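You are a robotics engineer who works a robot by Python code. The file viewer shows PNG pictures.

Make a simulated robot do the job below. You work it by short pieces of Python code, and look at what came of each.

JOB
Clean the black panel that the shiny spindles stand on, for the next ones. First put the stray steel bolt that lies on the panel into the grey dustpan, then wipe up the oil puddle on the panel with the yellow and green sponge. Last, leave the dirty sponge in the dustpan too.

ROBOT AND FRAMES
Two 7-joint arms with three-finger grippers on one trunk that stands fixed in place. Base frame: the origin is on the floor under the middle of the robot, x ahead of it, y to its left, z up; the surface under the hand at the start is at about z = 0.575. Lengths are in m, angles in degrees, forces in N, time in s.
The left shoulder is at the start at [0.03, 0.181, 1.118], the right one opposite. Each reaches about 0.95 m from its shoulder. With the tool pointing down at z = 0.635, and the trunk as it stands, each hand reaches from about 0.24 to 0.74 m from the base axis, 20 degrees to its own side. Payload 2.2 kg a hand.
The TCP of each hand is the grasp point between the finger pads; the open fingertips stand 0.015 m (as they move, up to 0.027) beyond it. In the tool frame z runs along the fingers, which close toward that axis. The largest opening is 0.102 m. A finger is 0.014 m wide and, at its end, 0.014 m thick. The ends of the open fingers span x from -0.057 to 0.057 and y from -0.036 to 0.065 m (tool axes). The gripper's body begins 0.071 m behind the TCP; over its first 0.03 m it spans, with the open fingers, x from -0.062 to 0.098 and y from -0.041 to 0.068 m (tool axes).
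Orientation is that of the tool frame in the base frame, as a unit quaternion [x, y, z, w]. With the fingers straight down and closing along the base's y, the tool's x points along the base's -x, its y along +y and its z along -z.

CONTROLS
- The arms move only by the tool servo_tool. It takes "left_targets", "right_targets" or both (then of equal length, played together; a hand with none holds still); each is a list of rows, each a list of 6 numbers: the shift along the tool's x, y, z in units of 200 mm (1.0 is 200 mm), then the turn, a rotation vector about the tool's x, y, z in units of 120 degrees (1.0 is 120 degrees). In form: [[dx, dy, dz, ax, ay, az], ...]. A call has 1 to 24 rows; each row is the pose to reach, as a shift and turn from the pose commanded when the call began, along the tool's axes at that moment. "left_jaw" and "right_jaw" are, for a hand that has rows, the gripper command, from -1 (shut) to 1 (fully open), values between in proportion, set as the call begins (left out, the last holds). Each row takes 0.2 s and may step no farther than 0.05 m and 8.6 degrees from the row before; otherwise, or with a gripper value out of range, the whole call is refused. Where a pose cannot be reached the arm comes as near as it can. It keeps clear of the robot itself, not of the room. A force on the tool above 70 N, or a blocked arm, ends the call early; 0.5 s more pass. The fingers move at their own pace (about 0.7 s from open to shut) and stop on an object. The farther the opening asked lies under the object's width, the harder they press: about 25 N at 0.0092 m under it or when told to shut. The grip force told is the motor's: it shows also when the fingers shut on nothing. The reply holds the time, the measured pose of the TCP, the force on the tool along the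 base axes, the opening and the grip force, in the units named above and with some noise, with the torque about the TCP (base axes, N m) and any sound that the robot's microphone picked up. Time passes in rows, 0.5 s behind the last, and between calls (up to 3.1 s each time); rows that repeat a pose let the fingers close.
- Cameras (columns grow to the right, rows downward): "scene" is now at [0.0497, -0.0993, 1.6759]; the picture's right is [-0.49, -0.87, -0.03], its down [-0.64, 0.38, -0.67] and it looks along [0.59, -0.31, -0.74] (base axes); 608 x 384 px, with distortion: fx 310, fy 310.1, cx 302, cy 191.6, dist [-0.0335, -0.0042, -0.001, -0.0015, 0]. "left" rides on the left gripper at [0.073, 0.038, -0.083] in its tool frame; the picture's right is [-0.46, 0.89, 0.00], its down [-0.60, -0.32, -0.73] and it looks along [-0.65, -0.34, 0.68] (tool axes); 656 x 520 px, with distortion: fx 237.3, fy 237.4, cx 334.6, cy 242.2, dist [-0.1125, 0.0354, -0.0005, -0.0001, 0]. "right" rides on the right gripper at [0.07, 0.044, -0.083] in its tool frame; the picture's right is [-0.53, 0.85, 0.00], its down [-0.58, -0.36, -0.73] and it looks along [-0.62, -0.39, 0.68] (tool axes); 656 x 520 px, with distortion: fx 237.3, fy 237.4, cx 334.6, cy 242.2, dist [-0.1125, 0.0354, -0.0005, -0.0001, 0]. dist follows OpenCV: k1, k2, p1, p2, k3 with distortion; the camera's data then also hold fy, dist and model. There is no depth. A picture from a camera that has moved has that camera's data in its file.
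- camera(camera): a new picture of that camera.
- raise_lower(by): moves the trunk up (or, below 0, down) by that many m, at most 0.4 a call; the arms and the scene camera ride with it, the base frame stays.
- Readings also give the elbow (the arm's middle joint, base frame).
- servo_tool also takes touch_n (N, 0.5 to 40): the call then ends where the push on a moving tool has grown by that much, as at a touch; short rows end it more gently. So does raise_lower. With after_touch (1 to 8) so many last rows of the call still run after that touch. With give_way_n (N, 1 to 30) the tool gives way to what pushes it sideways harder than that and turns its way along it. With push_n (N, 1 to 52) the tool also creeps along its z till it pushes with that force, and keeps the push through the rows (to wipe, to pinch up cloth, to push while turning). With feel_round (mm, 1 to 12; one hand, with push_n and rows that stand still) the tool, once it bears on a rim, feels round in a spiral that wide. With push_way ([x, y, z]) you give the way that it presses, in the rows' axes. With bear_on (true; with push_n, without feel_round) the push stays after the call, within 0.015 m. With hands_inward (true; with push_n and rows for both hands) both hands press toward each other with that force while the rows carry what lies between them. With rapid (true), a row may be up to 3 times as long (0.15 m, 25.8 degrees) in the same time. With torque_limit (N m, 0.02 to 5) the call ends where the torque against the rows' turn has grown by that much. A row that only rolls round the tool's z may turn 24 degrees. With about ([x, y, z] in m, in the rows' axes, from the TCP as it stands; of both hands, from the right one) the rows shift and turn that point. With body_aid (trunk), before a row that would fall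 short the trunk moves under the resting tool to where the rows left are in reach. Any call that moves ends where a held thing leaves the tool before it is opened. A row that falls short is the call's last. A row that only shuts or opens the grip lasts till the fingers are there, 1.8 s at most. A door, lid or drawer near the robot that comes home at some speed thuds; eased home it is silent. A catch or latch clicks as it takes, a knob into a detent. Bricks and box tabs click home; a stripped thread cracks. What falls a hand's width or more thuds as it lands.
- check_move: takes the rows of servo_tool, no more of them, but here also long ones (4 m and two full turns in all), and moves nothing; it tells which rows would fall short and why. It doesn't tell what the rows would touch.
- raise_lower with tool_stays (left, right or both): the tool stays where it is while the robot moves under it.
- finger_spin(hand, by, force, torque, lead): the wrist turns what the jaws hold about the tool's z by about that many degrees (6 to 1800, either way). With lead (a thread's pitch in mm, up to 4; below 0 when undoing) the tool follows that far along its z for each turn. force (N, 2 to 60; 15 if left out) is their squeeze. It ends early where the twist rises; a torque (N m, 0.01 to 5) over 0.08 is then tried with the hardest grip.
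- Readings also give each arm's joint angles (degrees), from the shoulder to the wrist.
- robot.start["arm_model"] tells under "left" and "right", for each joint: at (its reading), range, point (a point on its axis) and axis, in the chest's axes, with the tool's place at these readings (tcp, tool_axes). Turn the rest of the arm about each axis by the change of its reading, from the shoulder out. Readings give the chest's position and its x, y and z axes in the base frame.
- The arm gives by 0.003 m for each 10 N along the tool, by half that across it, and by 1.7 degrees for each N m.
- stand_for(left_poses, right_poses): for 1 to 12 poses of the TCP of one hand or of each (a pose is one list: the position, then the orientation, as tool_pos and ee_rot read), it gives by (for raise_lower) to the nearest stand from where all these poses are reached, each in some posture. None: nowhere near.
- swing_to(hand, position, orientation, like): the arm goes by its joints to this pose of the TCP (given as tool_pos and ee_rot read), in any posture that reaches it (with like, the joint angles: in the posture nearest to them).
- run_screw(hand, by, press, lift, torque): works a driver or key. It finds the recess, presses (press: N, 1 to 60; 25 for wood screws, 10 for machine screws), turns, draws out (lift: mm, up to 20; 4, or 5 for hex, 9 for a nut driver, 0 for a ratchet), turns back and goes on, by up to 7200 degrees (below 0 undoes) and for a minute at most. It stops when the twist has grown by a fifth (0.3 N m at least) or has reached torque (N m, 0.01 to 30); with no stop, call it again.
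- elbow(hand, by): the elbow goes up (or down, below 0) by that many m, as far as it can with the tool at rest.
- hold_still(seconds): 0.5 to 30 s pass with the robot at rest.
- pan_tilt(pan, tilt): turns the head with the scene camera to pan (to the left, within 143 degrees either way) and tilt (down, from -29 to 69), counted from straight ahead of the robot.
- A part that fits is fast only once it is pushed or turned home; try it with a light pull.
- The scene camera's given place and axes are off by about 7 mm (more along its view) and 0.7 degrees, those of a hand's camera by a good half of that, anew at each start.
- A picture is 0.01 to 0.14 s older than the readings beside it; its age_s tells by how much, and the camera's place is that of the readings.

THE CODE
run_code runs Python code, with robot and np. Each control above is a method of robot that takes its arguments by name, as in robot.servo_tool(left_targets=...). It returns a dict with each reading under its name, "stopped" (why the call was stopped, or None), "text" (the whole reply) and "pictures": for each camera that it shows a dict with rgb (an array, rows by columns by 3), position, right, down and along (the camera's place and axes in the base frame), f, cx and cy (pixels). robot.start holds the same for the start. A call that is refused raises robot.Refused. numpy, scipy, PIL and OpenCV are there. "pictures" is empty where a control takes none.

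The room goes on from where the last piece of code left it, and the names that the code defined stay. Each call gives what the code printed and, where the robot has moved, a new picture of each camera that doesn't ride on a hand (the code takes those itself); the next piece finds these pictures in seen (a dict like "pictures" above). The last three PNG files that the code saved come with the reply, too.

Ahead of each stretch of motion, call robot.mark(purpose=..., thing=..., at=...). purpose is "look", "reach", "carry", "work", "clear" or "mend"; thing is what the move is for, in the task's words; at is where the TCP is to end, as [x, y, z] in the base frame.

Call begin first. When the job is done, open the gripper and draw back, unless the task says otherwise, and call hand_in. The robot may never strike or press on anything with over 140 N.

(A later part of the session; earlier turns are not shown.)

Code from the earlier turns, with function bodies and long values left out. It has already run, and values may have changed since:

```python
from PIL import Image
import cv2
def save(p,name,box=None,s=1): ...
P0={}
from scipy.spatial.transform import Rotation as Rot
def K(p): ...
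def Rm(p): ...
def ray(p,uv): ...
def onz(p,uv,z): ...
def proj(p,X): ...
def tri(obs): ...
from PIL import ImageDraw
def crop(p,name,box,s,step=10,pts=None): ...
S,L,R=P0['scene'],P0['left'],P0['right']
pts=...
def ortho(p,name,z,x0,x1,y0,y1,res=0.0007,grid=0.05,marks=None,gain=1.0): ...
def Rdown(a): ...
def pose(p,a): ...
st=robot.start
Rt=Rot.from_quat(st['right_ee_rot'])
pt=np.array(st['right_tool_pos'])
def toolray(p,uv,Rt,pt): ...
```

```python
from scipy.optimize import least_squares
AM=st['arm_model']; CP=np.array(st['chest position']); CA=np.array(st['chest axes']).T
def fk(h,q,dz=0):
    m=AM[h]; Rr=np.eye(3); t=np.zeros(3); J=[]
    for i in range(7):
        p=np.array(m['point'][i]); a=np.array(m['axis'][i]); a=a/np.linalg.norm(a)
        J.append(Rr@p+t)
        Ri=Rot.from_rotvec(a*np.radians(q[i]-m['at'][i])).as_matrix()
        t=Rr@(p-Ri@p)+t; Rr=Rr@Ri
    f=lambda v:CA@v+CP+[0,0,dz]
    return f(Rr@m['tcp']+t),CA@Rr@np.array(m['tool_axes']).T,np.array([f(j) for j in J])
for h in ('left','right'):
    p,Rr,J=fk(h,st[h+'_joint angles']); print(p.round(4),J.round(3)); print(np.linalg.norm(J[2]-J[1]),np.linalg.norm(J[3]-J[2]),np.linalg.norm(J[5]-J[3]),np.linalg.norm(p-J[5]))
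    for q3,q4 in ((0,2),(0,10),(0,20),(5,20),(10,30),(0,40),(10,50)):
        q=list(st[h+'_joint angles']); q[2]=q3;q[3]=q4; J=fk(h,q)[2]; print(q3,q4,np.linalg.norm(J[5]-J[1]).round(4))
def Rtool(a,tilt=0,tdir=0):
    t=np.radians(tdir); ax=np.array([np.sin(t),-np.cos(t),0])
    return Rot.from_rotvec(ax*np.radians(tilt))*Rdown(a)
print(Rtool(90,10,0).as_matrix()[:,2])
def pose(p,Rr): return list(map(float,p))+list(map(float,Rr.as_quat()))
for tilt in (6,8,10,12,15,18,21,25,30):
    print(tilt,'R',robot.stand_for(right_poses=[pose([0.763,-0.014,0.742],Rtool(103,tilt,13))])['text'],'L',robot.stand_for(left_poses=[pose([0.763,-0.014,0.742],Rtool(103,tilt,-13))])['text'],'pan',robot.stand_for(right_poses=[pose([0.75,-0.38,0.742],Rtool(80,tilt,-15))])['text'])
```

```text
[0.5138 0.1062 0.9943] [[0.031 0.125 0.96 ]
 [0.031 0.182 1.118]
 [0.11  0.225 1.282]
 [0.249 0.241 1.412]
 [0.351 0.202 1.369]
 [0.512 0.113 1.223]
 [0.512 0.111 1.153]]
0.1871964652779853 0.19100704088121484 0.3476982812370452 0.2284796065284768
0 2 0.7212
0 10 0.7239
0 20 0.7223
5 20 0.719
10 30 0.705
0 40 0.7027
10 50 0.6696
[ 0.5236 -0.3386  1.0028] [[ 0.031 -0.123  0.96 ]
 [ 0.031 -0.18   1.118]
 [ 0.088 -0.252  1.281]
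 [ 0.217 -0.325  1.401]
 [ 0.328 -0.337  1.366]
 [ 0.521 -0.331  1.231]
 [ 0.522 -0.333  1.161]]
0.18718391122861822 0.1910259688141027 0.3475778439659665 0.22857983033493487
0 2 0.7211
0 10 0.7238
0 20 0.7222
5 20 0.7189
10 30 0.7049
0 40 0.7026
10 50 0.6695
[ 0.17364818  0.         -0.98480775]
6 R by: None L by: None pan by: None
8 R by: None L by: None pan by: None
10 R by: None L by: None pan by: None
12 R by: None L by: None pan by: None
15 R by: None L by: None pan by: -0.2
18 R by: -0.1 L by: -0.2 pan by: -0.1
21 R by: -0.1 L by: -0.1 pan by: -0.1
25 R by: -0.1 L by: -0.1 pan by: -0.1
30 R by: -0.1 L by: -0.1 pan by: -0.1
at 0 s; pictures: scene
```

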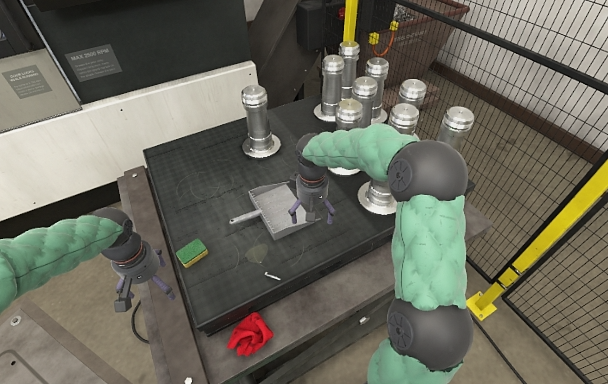

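```python
_fk=fk
def fk(h,q,dz=0):
    p,Rr,J=_fk(h,q); f=lambda v:CA@v+[0,-0.001,0.005]+CA[:,2]*dz
    return f(p),CA@Rr,np.array([f(j) for j in J])
for h in ('left','right'):
    p,Rr,J=fk(h,st[h+'_joint angles']); print(p.round(4),J[1].round(3),Rr.round(3))
cur={'right':(np.array(st['right_tool_pos']),Rot.from_quat(st['right_ee_rot'])),'left':(np.array(st['left_tool_pos']),Rot.from_quat(st['left_ee_rot']))}
def row(h,p,Rr):
    p0,R0=cur[h]
    return list(map(float,np.r_[R0.inv().apply(np.array(p)-p0)/0.2,np.degrees((R0.inv()*Rr).as_rotvec())/120]))
def chk(h,ps): return robot.check_move(**{h+'_targets':[row(h,p,Rr) for p,Rr in ps]})['text']
print('pud',chk('right',[([0.65,-0.22,0.735],Rtool(103))]))
print('pud',chk('right',[([0.70,-0.15,0.735],Rtool(103))]))
for tilt in (0,8,10,12,15,18):
    print(tilt,'R',chk('right',[([0.7,-0.25,0.8],Rtool(103,tilt,13)),([0.763,-0.018,0.742],Rtool(103,tilt,13))]))
    print(tilt,'L',chk('left',[([0.763,-0.014,0.742],Rtool(103,tilt,-13))]))
```

```text
[0.517  0.0709 1.0007] [0.034 0.143 1.128] [[-1.    -0.001  0.006]
 [-0.001  1.     0.006]
 [-0.006  0.005 -1.   ]]
[ 0.5268 -0.374   0.9938] [ 0.034 -0.219  1.116] [[-1.    -0.     0.01 ]
 [-0.     1.    -0.001]
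 [-0.01  -0.001 -1.   ]]
pud every row is in reach
pud every row is in reach
0 R right hand would fall short: row 2 (row 2: the arm is stretched; short by 0.075 m and 0.0 degrees; no clear posture reaches the last pose from here; it does with the tool turned by [7.0, -29.0, 0.0] degrees about the base axes; with body_aid the robot looks for a place from which the rows are in reach)
0 L left hand would fall short: row 1 (row 1: the arm is stretched; short by 0.053 m and 2.0 degrees; no clear posture reaches the last pose from here; it does with the tool turned by [-16.0, -25.0, 0.0] degrees about the base axes; with body_aid the robot looks for a place from which the rows are in reach)
8 R right hand would fall short: row 2 (row 2: the arm is stretched; short by 0.01 m and 0.0 degrees; the last pose is in reach with the trunk moved by -0.05 m; with body_aid the robot looks for a place from which the rows are in reach)
8 L left hand would fall short: row 1 (row 1: the arm is stretched; short by 0.017 m and 1.0 degrees; the last pose is in reach with the trunk moved by -0.1 m; with body_aid the robot looks for a place from which the rows are in reach)
10 R every row is in reach
10 L left hand would fall short: row 1 (row 1: the arm is stretched; short by 0.008 m and 0.0 degrees; the last pose is in reach with the trunk moved by -0.05 m; with body_aid the robot looks for a place from which the rows are in reach)
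12 R every row is in reach
12 L every row is in reach
15 R every row is in reach
15 L every row is in reach
18 R every row is in reach
18 L every row is in reach
at 0 s; pictures: scene
```

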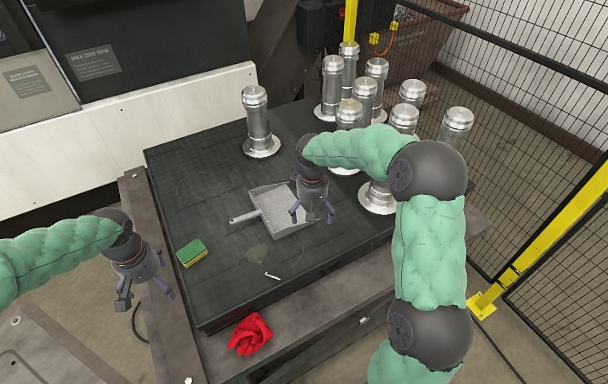

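```python
from scipy.spatial.transform import Slerp
from scipy.interpolate import PchipInterpolator
def upd(r,show=True):
    for h in ('left','right'):
        if h+'_tool_pos' in r: cur[h]=(np.array(r[h+'_tool_pos']),Rot.from_quat(r[h+'_ee_rot']))
    if show: print('\n'.join(l for l in r['text'].split('\n') if not l.startswith(('left_','chest axes','head'))),'| stopped:',r['stopped'])
    return r
def smooth(pts,n_it=3,cut=0.25):
    P=[np.array(p,float) for p in pts]
    for _ in range(n_it):
        Q=[P[0]]
        for i,(a,b) in enumerate(zip(P[:-1],P[1:])):
            if i>0: Q.append(a+(b-a)*cut)
            if i<len(P)-2: Q.append(b-(b-a)*cut)
        Q.append(P[-1]); P=Q
    return np.array(P)
def path(way,R1=None,vmax=0.035,rspan=(0,1),h='right',nmin=3):
    p0,R0=cur[h]; R1=R0 if R1 is None else R1
    P=smooth([p0]+list(way)); s=np.r_[0,np.cumsum(np.linalg.norm(np.diff(P,axis=0),axis=1))]
    ang=np.degrees((R0.inv()*R1).magnitude())/(rspan[1]-rspan[0])
    n=int(min(24,max(nmin,np.ceil(1.5*s[-1]/vmax),np.ceil(1.5*ang/7))))
    sl=Slerp([0,1],Rot.concatenate([R0,R1])); out=[]
    for i in range(1,n+1):
        t=i/n; u=3*t*t-2*t**3
        out.append((np.array([np.interp(u*s[-1],s,P[:,k]) for k in range(3)]),sl(float(np.clip((u-rspan[0])/(rspan[1]-rspan[0]),0,1)))))
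    return out
def go(ps,w=None,h='right',**kw):
    a={h+'_targets':[row(h,p,Rr) for p,Rr in ps]}
    if w is not None: a[h+'_jaw']=float(np.clip(2*w/0.102-1,-1,1))
    return upd(robot.servo_tool(**a,**kw))
def cam(c='right'):
    r=robot.camera(camera=c); return r['pictures'][c]
robot.mark(purpose='reach',thing='stray steel bolt',at=[0.539,-0.226,0.737])
r=upd(robot.raise_lower(by=-0.12))
ps=path([[0.539,-0.226,0.83],[0.539,-0.226,0.785]],Rtool(72))
print(chk('right',ps))
r=go(ps,w=0.046)
R1=cam(); save(R1,'r.png',None,2)
ortho(R1,'o.png',0.709,0.47,0.72,-0.35,-0.10,res=0.00025,grid=0.02)
```

```text
clock: 2.3
right_tool_pos: [0.5235, -0.375, 0.8766]
right_ee_rot: [0.0, 1.0, 0.0, 0.004]
right_ft_force: [-1.0, -0.2, -0.7]
right_moment: [-0.01, 0.0, -0.04]
right_grip_width: 0.0996
right_grip_force: 0.0
right_joint angles: [12.5, 17.4, 15.4, 90.1, -26.5, 54.4, 2.5]
right_elbow: [0.214, -0.3276, 1.2824]
trunk travel left (down, up): [-0.083, 0.457]
chest position: [0.0033, -0.0341, 1.0035] | stopped: None
every row is in reach
clock: 5.2
right_tool_pos: [0.5392, -0.2252, 0.7823]
right_ee_rot: [0.159, 0.987, -0.002, 0.003]
right_ft_force: [-0.2, 0.3, -0.9]
right_moment: [-0.05, -0.01, 0.03]
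right_grip_width: 0.0437
right_grip_force: 0.0
right_joint angles: [0.3, 26.2, 25.0, 88.4, -32.5, 44.7, 42.1]
right_elbow: [0.2806, -0.2714, 1.2353]
right joints allow a turn about the tool's z of: [140.0, -210.0]
trunk travel left (down, up): [-0.083, 0.457]
chest position: [0.0035, -0.0337, 1.0034] | stopped: None
at 5 s; pictures: scene, r.png, o.png
```

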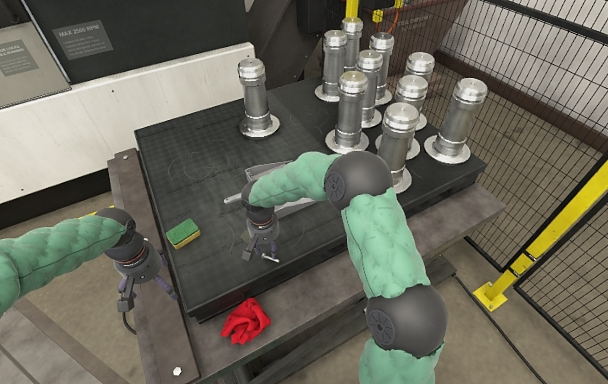

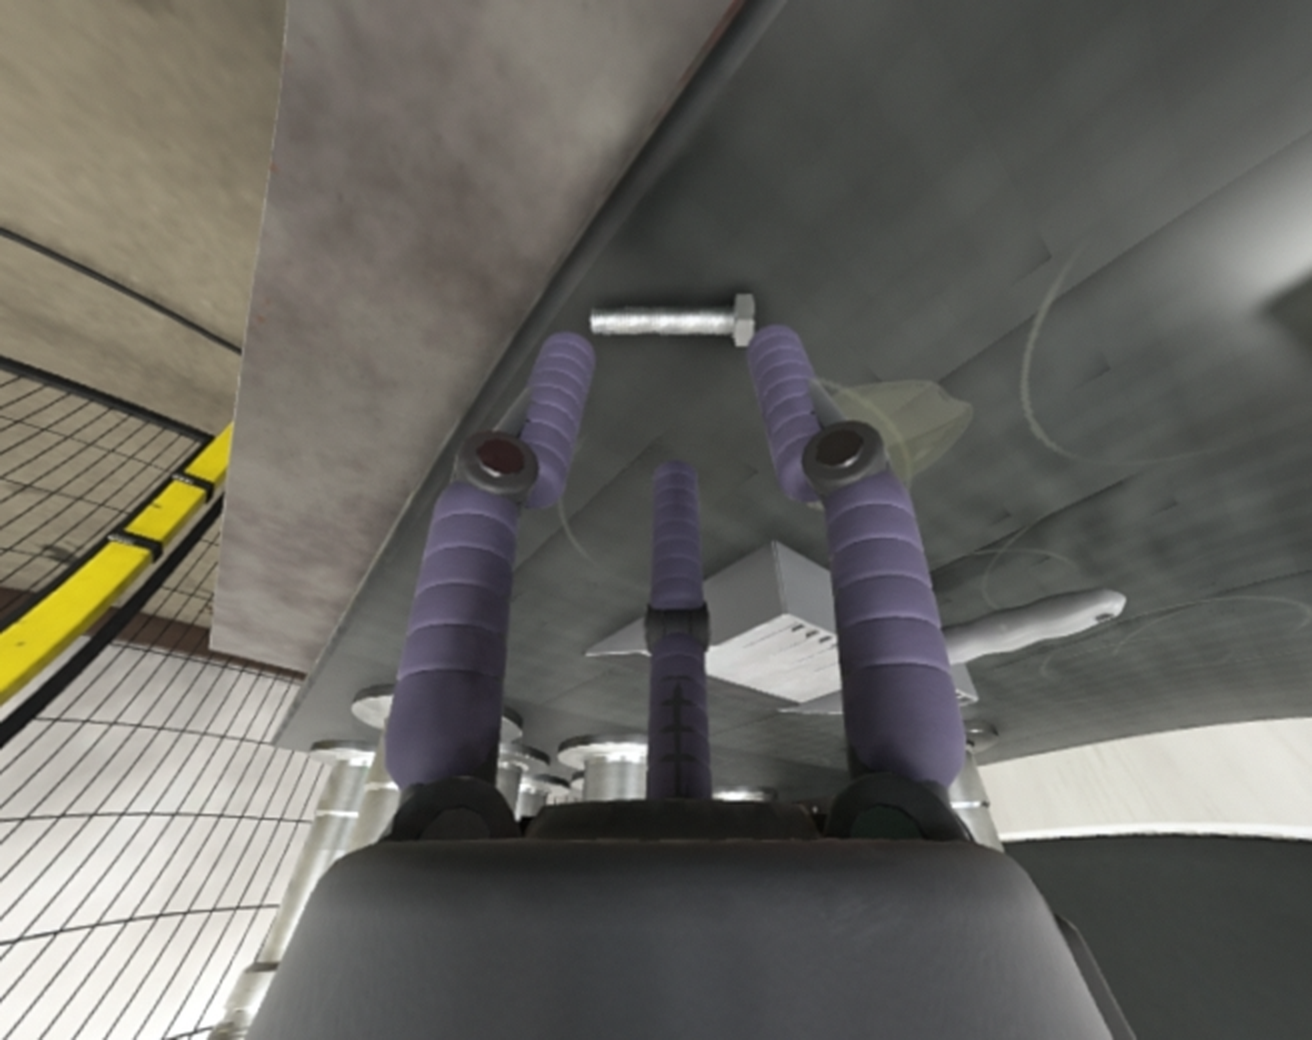

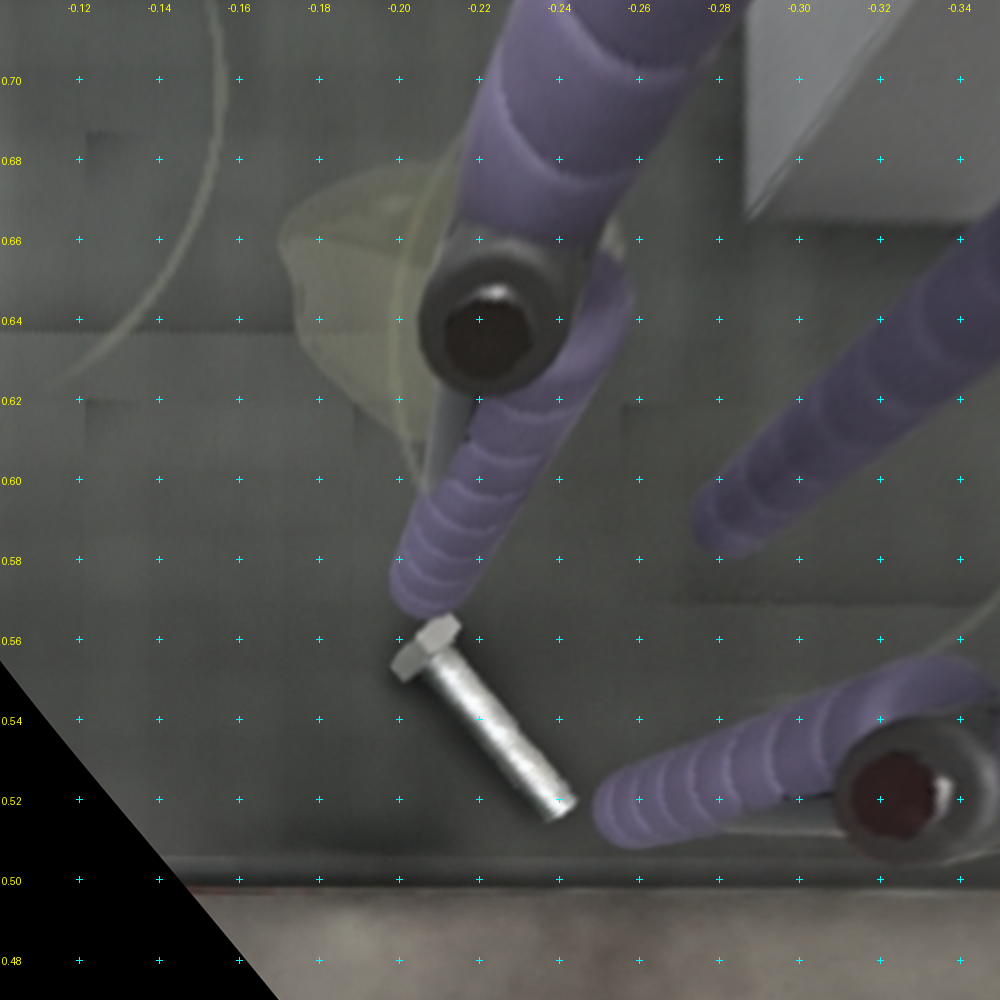

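```python
def o2uv(p,xy,z=0.709): return tuple(proj(p,[xy[0],xy[1],z])[0])
print('corner',tri([(R,(423.5,143.2)),(R1,(774/2-.25,541/2-.25))]))
print('corner top',tri([(R,(431,158)),(R1,(783/2-.25,613/2-.25))]))
print('tip',tri([(R,(424,15.5)),(R1,(591/2-.25,322/2-.25))]))
print('puddle left',tri([(R,(500.5,100)),(R1,(972/2-.25,410/2-.25))]))
print('arc x line',tri([(R,(533.5,64)),(R1,o2uv(R1,(0.637,-0.132)))]))
print('mark',tri([(R,(542,43)),(R1,o2uv(R1,(0.620,-0.1215)))]))
print('mark2',tri([(R,(539,97)),(R1,o2uv(R1,(0.687,-0.122)))]))
for z in (0.708,0.711,0.714):
    print(z,onz(R1,(591/2-.25,322/2-.25),z).round(4),onz(R1,(752/2-.25,319/2-.25),z+0.003).round(4))
p0,R0=cur['right']
tips=[p0+R0.apply([0.0289*np.cos(a),0.0289*np.sin(a),zz]) for a in np.radians([90,210,330]) for zz in (0.027,0.02,0,-0.02)]
crop(R1,'r.png',(240,130,440,310),6,pts=proj(R1,tips))
```

```text
corner (array([ 0.6762, -0.2945,  0.7003]), [0.0005, 0.0005])
corner top (array([ 0.6772, -0.2966,  0.7461]), [0.0004, 0.0004])
tip (array([ 0.5183, -0.2436,  0.7042]), [0.0002, 0.0002])
puddle left (array([ 0.6694, -0.1715,  0.7018]), [0.0012, 0.0012])
arc x line (array([ 0.6417, -0.131 ,  0.7044]), [0.0002, 0.0002])
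mark (array([ 0.624 , -0.1209,  0.7031]), [0.0011, 0.0011])
mark2 (array([ 0.6935, -0.1214,  0.7032]), [0.0009, 0.0009])
0.708 [ 0.5174 -0.2416  0.708 ] [ 0.5595 -0.2033  0.711 ]
0.711 [ 0.5168 -0.2401  0.711 ] [ 0.5581 -0.2024  0.714 ]
0.714 [ 0.5162 -0.2385  0.714 ] [ 0.5566 -0.2016  0.717 ]
at 5 s; pictures: r.png
```

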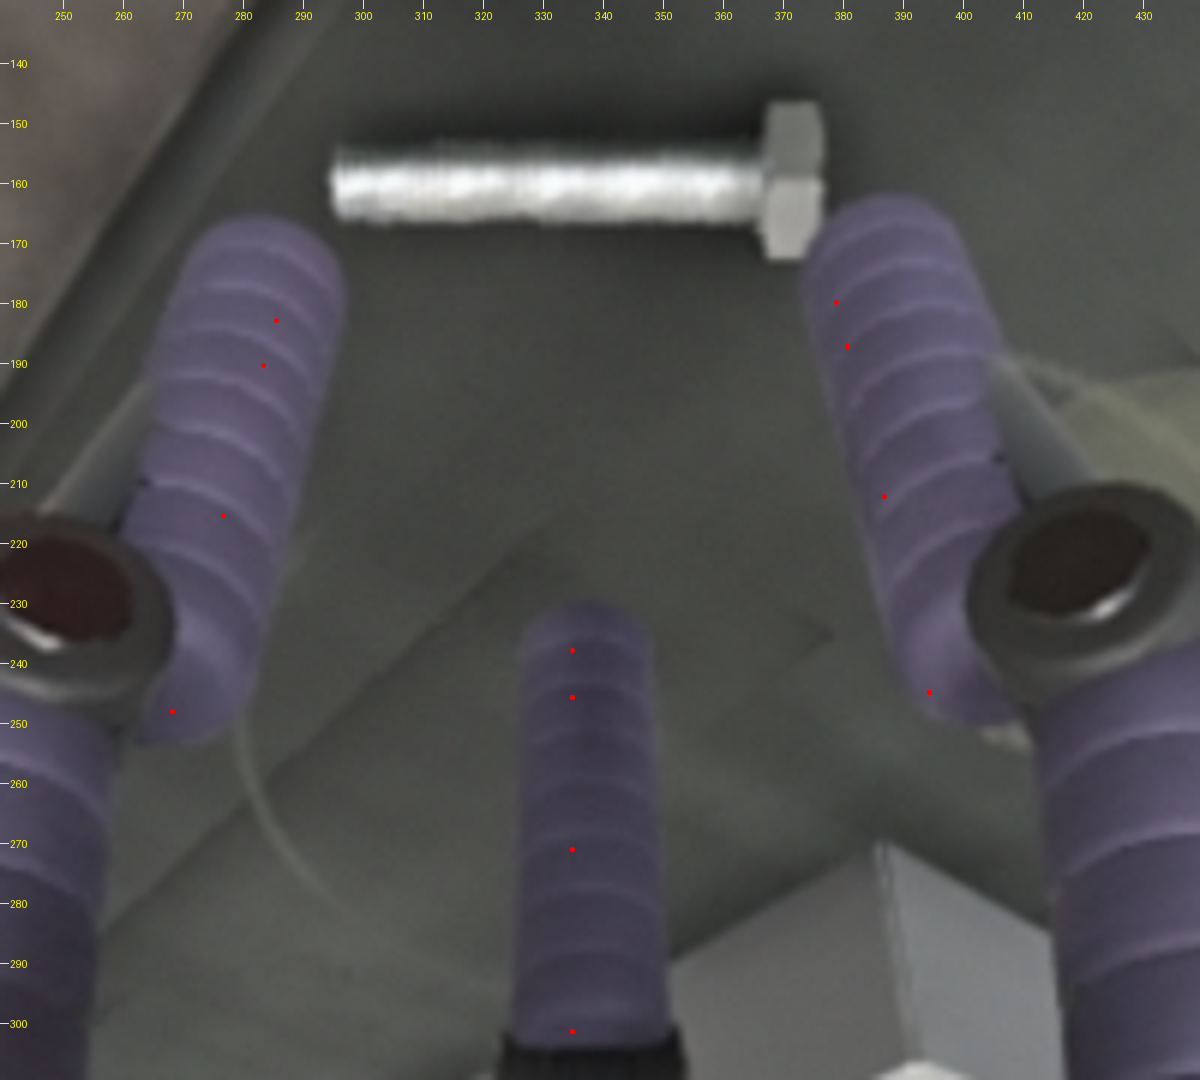

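```python
robot.mark(purpose='reach',thing='stray steel bolt',at=[0.536,-0.226,0.729])
p0,R0=cur['right']; G=np.array([0.5358,-0.2262])
zs=list(np.linspace(p0[2],0.736,10)[1:])+list(np.linspace(0.736,0.723,12)[1:])
ps=[(np.r_[p0[:2]+(G-p0[:2])*min(1,(i+1)/6),z],Rtool(72.5)) for i,z in enumerate(zs)]
r=go(ps,touch_n=3)
R2=cam(); save(R2,'r.png',None,2); crop(R2,'r2.png',(240,130,440,310),6)
```

```text
clock: 9.8
right_tool_pos: [0.5345, -0.2263, 0.7275]
right_ee_rot: [0.149, 0.989, 0.001, 0.001]
right_ft_force: [0.1, 0.3, 0.1]
right_moment: [0.02, 0.02, -0.01]
right_grip_width: 0.0437
right_grip_force: 0.0
right_joint angles: [2.9, 30.1, 28.0, 86.9, -36.0, 39.3, 43.2]
right_elbow: [0.3024, -0.2722, 1.2108]
right joints allow a turn about the tool's z of: [140.0, -210.0]
trunk travel left (down, up): [-0.084, 0.456]
chest position: [0.0035, -0.0337, 1.0034]
stopped in row 20 (right hand): the force on the tool changed by as much as was asked; the commanded pose now lies on the row's line, as far along as the tool got | stopped: stopped in row 20 (right hand): the force on the tool changed by as much as was asked; the commanded pose now lies on the row's line, as far along as the tool got
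at 10 s; pictures: scene, r.png, r2.png
```

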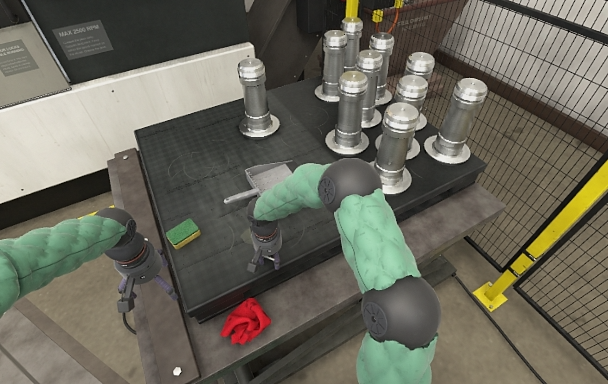

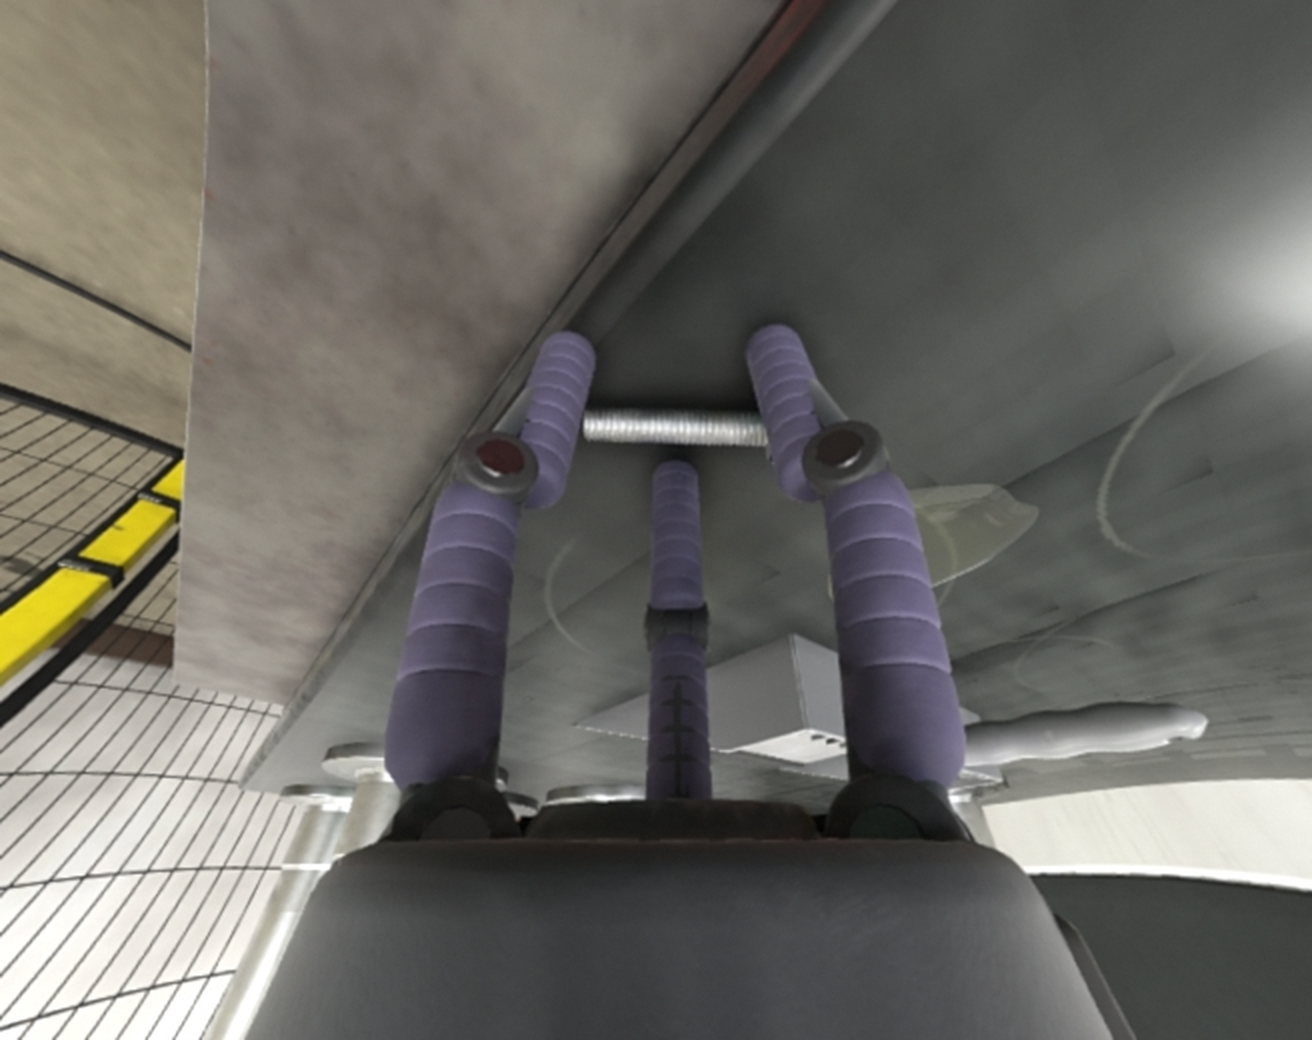

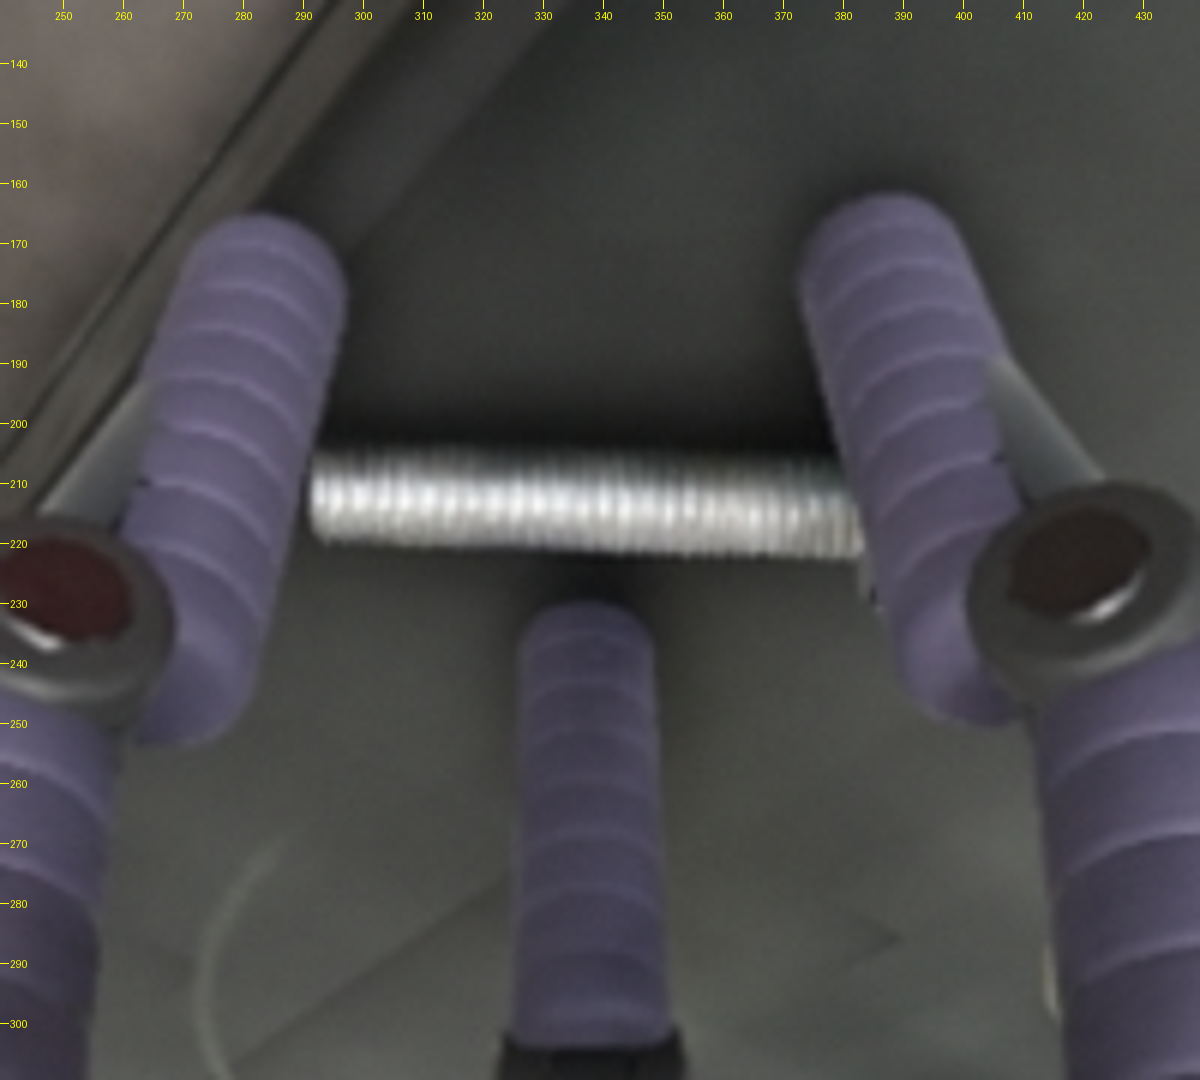

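```python
p0,R0=cur['right']; G=np.array([0.5365,-0.2285,0.7277])
robot.mark(purpose='reach',thing='stray steel bolt',at=G.tolist())
r=go([(G,R0)]*4,w=0)
R3=cam(); crop(R3,'r2.png',(240,130,440,310),6)
```

```text
clock: 11.2
right_tool_pos: [0.5374, -0.2285, 0.7271]
right_ee_rot: [0.149, 0.989, 0.002, 0.002]
right_ft_force: [0.9, 0.6, 0.1]
right_mean force: [-0.03, -0.04, 0.12]
right_moment: [0.01, 0.04, 0.02]
right_grip_width: 0.0137
right_grip_force: 24.3
right_joint angles: [3.1, 30.4, 27.7, 86.6, -35.7, 39.4, 42.6]
right_elbow: [0.3059, -0.2727, 1.2095]
right joints allow a turn about the tool's z of: [140.0, -210.0]
trunk travel left (down, up): [-0.084, 0.456]
chest position: [0.0036, -0.0337, 1.0034] | stopped: None
at 11 s; pictures: scene, r2.png
```

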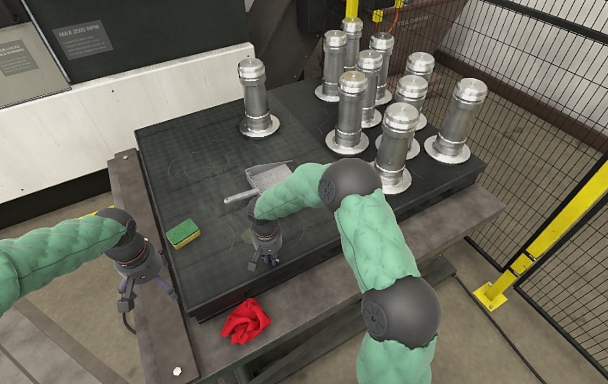

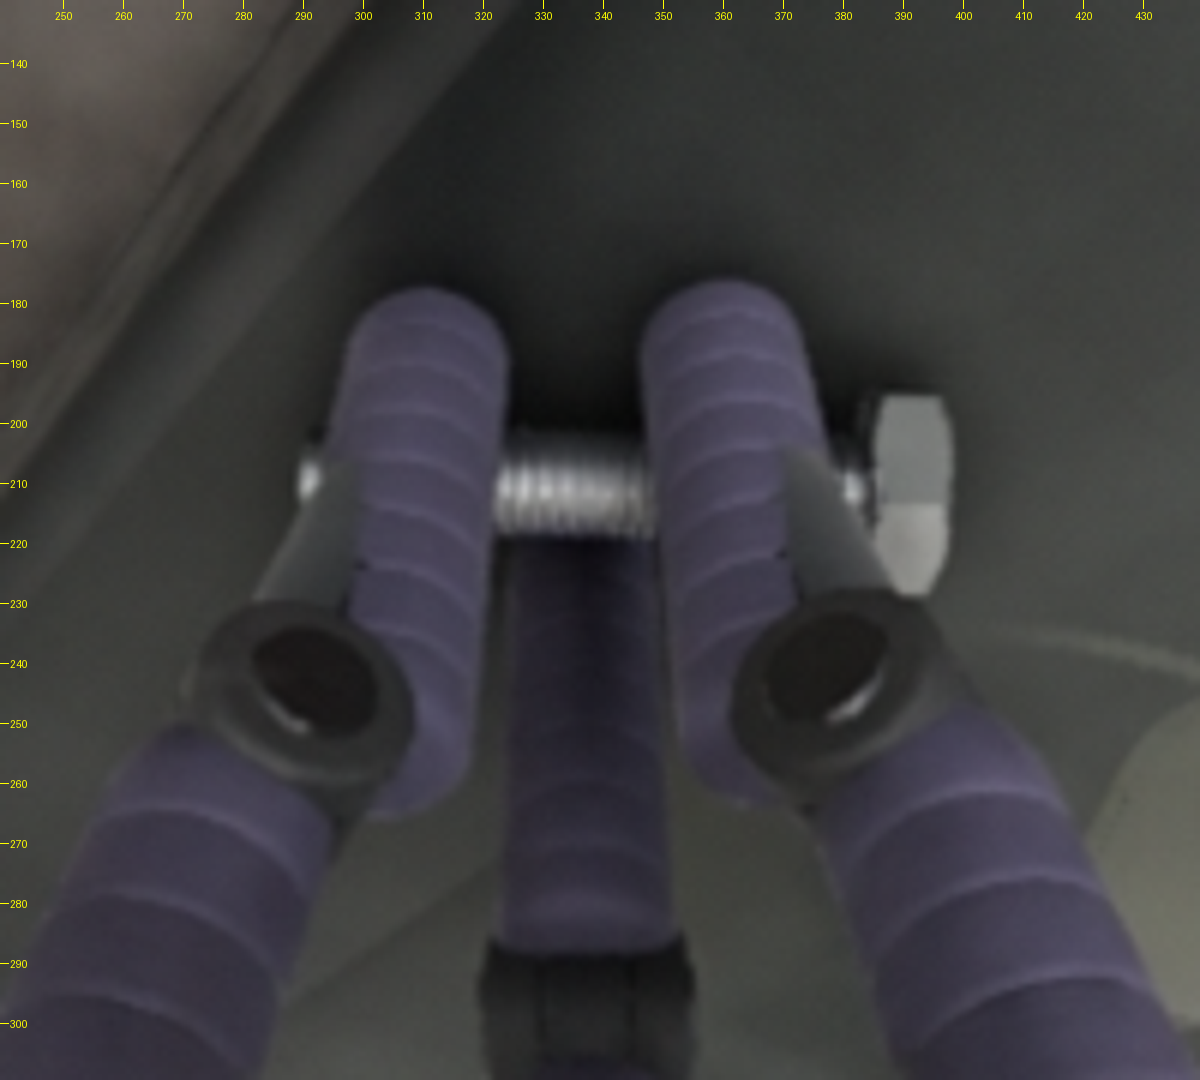

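```python
for nm,uv,z in (('corner',(423.5,143.2),0.7),('lip near',(320.5,197),0.702),('lip far',(374,262),0.702),('floor far',(386,257),0.703),('top far',(461,247.5),0.746),('top near',(431,158),0.746),('hole',(518.3,187.3),0.76)):
    print(nm,onz(R,uv,z).round(4))
B=[0.722,-0.372,0.731]
robot.mark(purpose='carry',thing='stray steel bolt',at=B)
p0,R0=cur['right']; RB=Rtool(103,4,-13)
ps=path([[p0[0],p0[1],0.80],[0.62,-0.295,0.815],[B[0]-0.02,B[1]+0.015,0.812],[B[0],B[1],0.80],[B[0],B[1],0.748]],RB,vmax=0.03,rspan=(0.1,0.85))
print(np.array([p for p,_ in ps]).round(3))
c=chk('right',ps); print(c)
assert all(p[2]-0.028>0.765 for p,_ in ps if 0.64<p[0]<0.71) and 'every row' in c
r=go(ps)
R4=cam(); save(R4,'r.png',None,2)
```

```text
corner [ 0.6759 -0.2947  0.7   ]
lip near [ 0.6754 -0.5004  0.702 ]
lip far [ 0.9178 -0.5009  0.702 ]
floor far [ 0.9144 -0.4662  0.703 ]
top far [ 0.9217 -0.2972  0.746 ]
top near [ 0.6777 -0.2964  0.746 ]
hole [ 0.7962 -0.1829  0.76  ]
[[ 0.537 -0.228  0.73 ]
 [ 0.537 -0.228  0.739]
 [ 0.537 -0.228  0.753]
 [ 0.538 -0.229  0.77 ]
 [ 0.545 -0.235  0.79 ]
 [ 0.561 -0.248  0.802]
 [ 0.581 -0.264  0.808]
 [ 0.603 -0.281  0.811]
 [ 0.625 -0.299  0.813]
 [ 0.648 -0.316  0.814]
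 [ 0.67  -0.333  0.813]
 [ 0.691 -0.349  0.811]
 [ 0.71  -0.363  0.807]
 [ 0.72  -0.371  0.791]
 [ 0.722 -0.372  0.773]
 [ 0.722 -0.372  0.76 ]
 [ 0.722 -0.372  0.751]
 [ 0.722 -0.372  0.748]]
every row is in reach
clock: 16.0
right_tool_pos: [0.7221, -0.3706, 0.7482]
right_ee_rot: [-0.113, 0.993, -0.01, 0.03]
right_ft_force: [-0.6, -0.8, -1.3]
right_moment: [0.03, -0.01, 0.01]
right_grip_width: 0.0137
right_grip_force: 25.1
right_joint angles: [12.4, 62.5, 4.5, 43.4, -24.0, 62.7, -16.3]
right_elbow: [0.3776, -0.2969, 1.0887]
right joints allow a turn about the tool's z of: [190.0, -150.0]
trunk travel left (down, up): [-0.084, 0.456]
chest position: [0.0048, -0.0346, 1.0029] | stopped: None
at 16 s; pictures: scene, r.png
```

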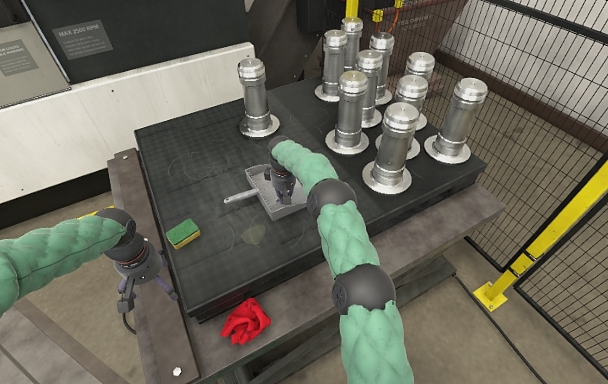

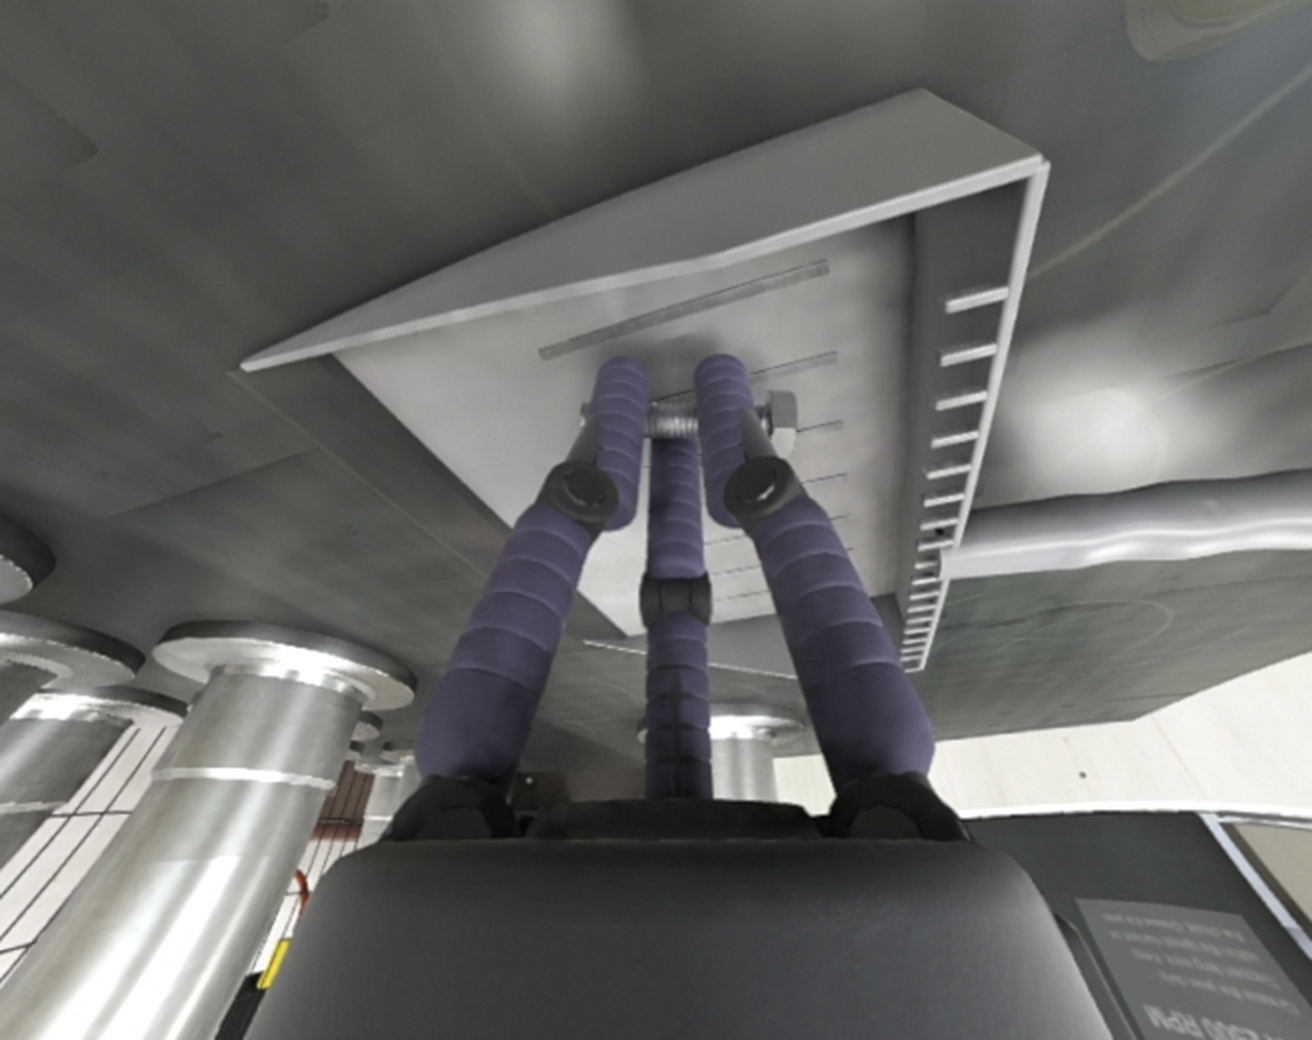

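```python
B=[0.716,-0.371,0.731]
robot.mark(purpose='carry',thing='stray steel bolt',at=B)
p0,R0=cur['right']
zs=[0.744,0.7405,0.738]+list(np.linspace(0.738,0.726,11)[1:])
ps=[(np.r_[p0[:2]+(np.array(B[:2])-p0[:2])*min(1,(i+1)/3),z],R0) for i,z in enumerate(zs)]
r=go(ps,touch_n=2.5)
p0,R0=cur['right']
if r['stopped'] and p0[2]<0.738:
    robot.mark(purpose='clear',thing='stray steel bolt',at=(p0+[0,0,0.002]).tolist())
    r=go([(p0+[0,0,0.0012],R0),(p0+[0,0,0.002],R0)],w=0.032)
R5=cam(); save(R5,'r.png',None,2)
L5=cam('left'); save(L5,'l.png',None,2)
```

```text
clock: 18.9
right_tool_pos: [0.7172, -0.372, 0.7319]
right_ee_rot: [-0.113, 0.993, -0.008, 0.029]
right_ft_force: [-0.3, 0.2, -0.2]
right_moment: [-0.02, 0.01, -0.01]
right_grip_width: 0.0137
right_grip_force: 25.2
right_joint angles: [13.2, 62.1, 5.9, 44.8, -24.5, 60.3, -15.9]
right_elbow: [0.3738, -0.2985, 1.0863]
right joints allow a turn about the tool's z of: [190.0, -150.0]
trunk travel left (down, up): [-0.084, 0.456]
chest position: [0.0047, -0.0346, 1.0029]
stopped in row 12 (right hand): the force on the tool changed by as much as was asked; the commanded pose now lies on the row's line, as far along as the tool got | stopped: stopped in row 12 (right hand): the force on the tool changed by as much as was asked; the commanded pose now lies on the row's line, as far along as the tool got
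clock: 19.8
right_tool_pos: [0.7177, -0.3721, 0.7321]
right_ee_rot: [-0.114, 0.993, -0.012, 0.027]
right_ft_force: [0.0, 0.6, 0.5]
right_moment: [-0.02, -0.02, 0.02]
right_grip_width: 0.0296
right_grip_force: 0.0
right_joint angles: [13.0, 62.1, 5.8, 44.6, -24.8, 60.7, -15.7]
right_elbow: [0.3744, -0.2969, 1.0865]
right joints allow a turn about the tool's z of: [190.0, -150.0]
trunk travel left (down, up): [-0.084, 0.456]
chest position: [0.0048, -0.0346, 1.0029] | stopped: None
at 20 s; pictures: scene, r.png, l.png
```

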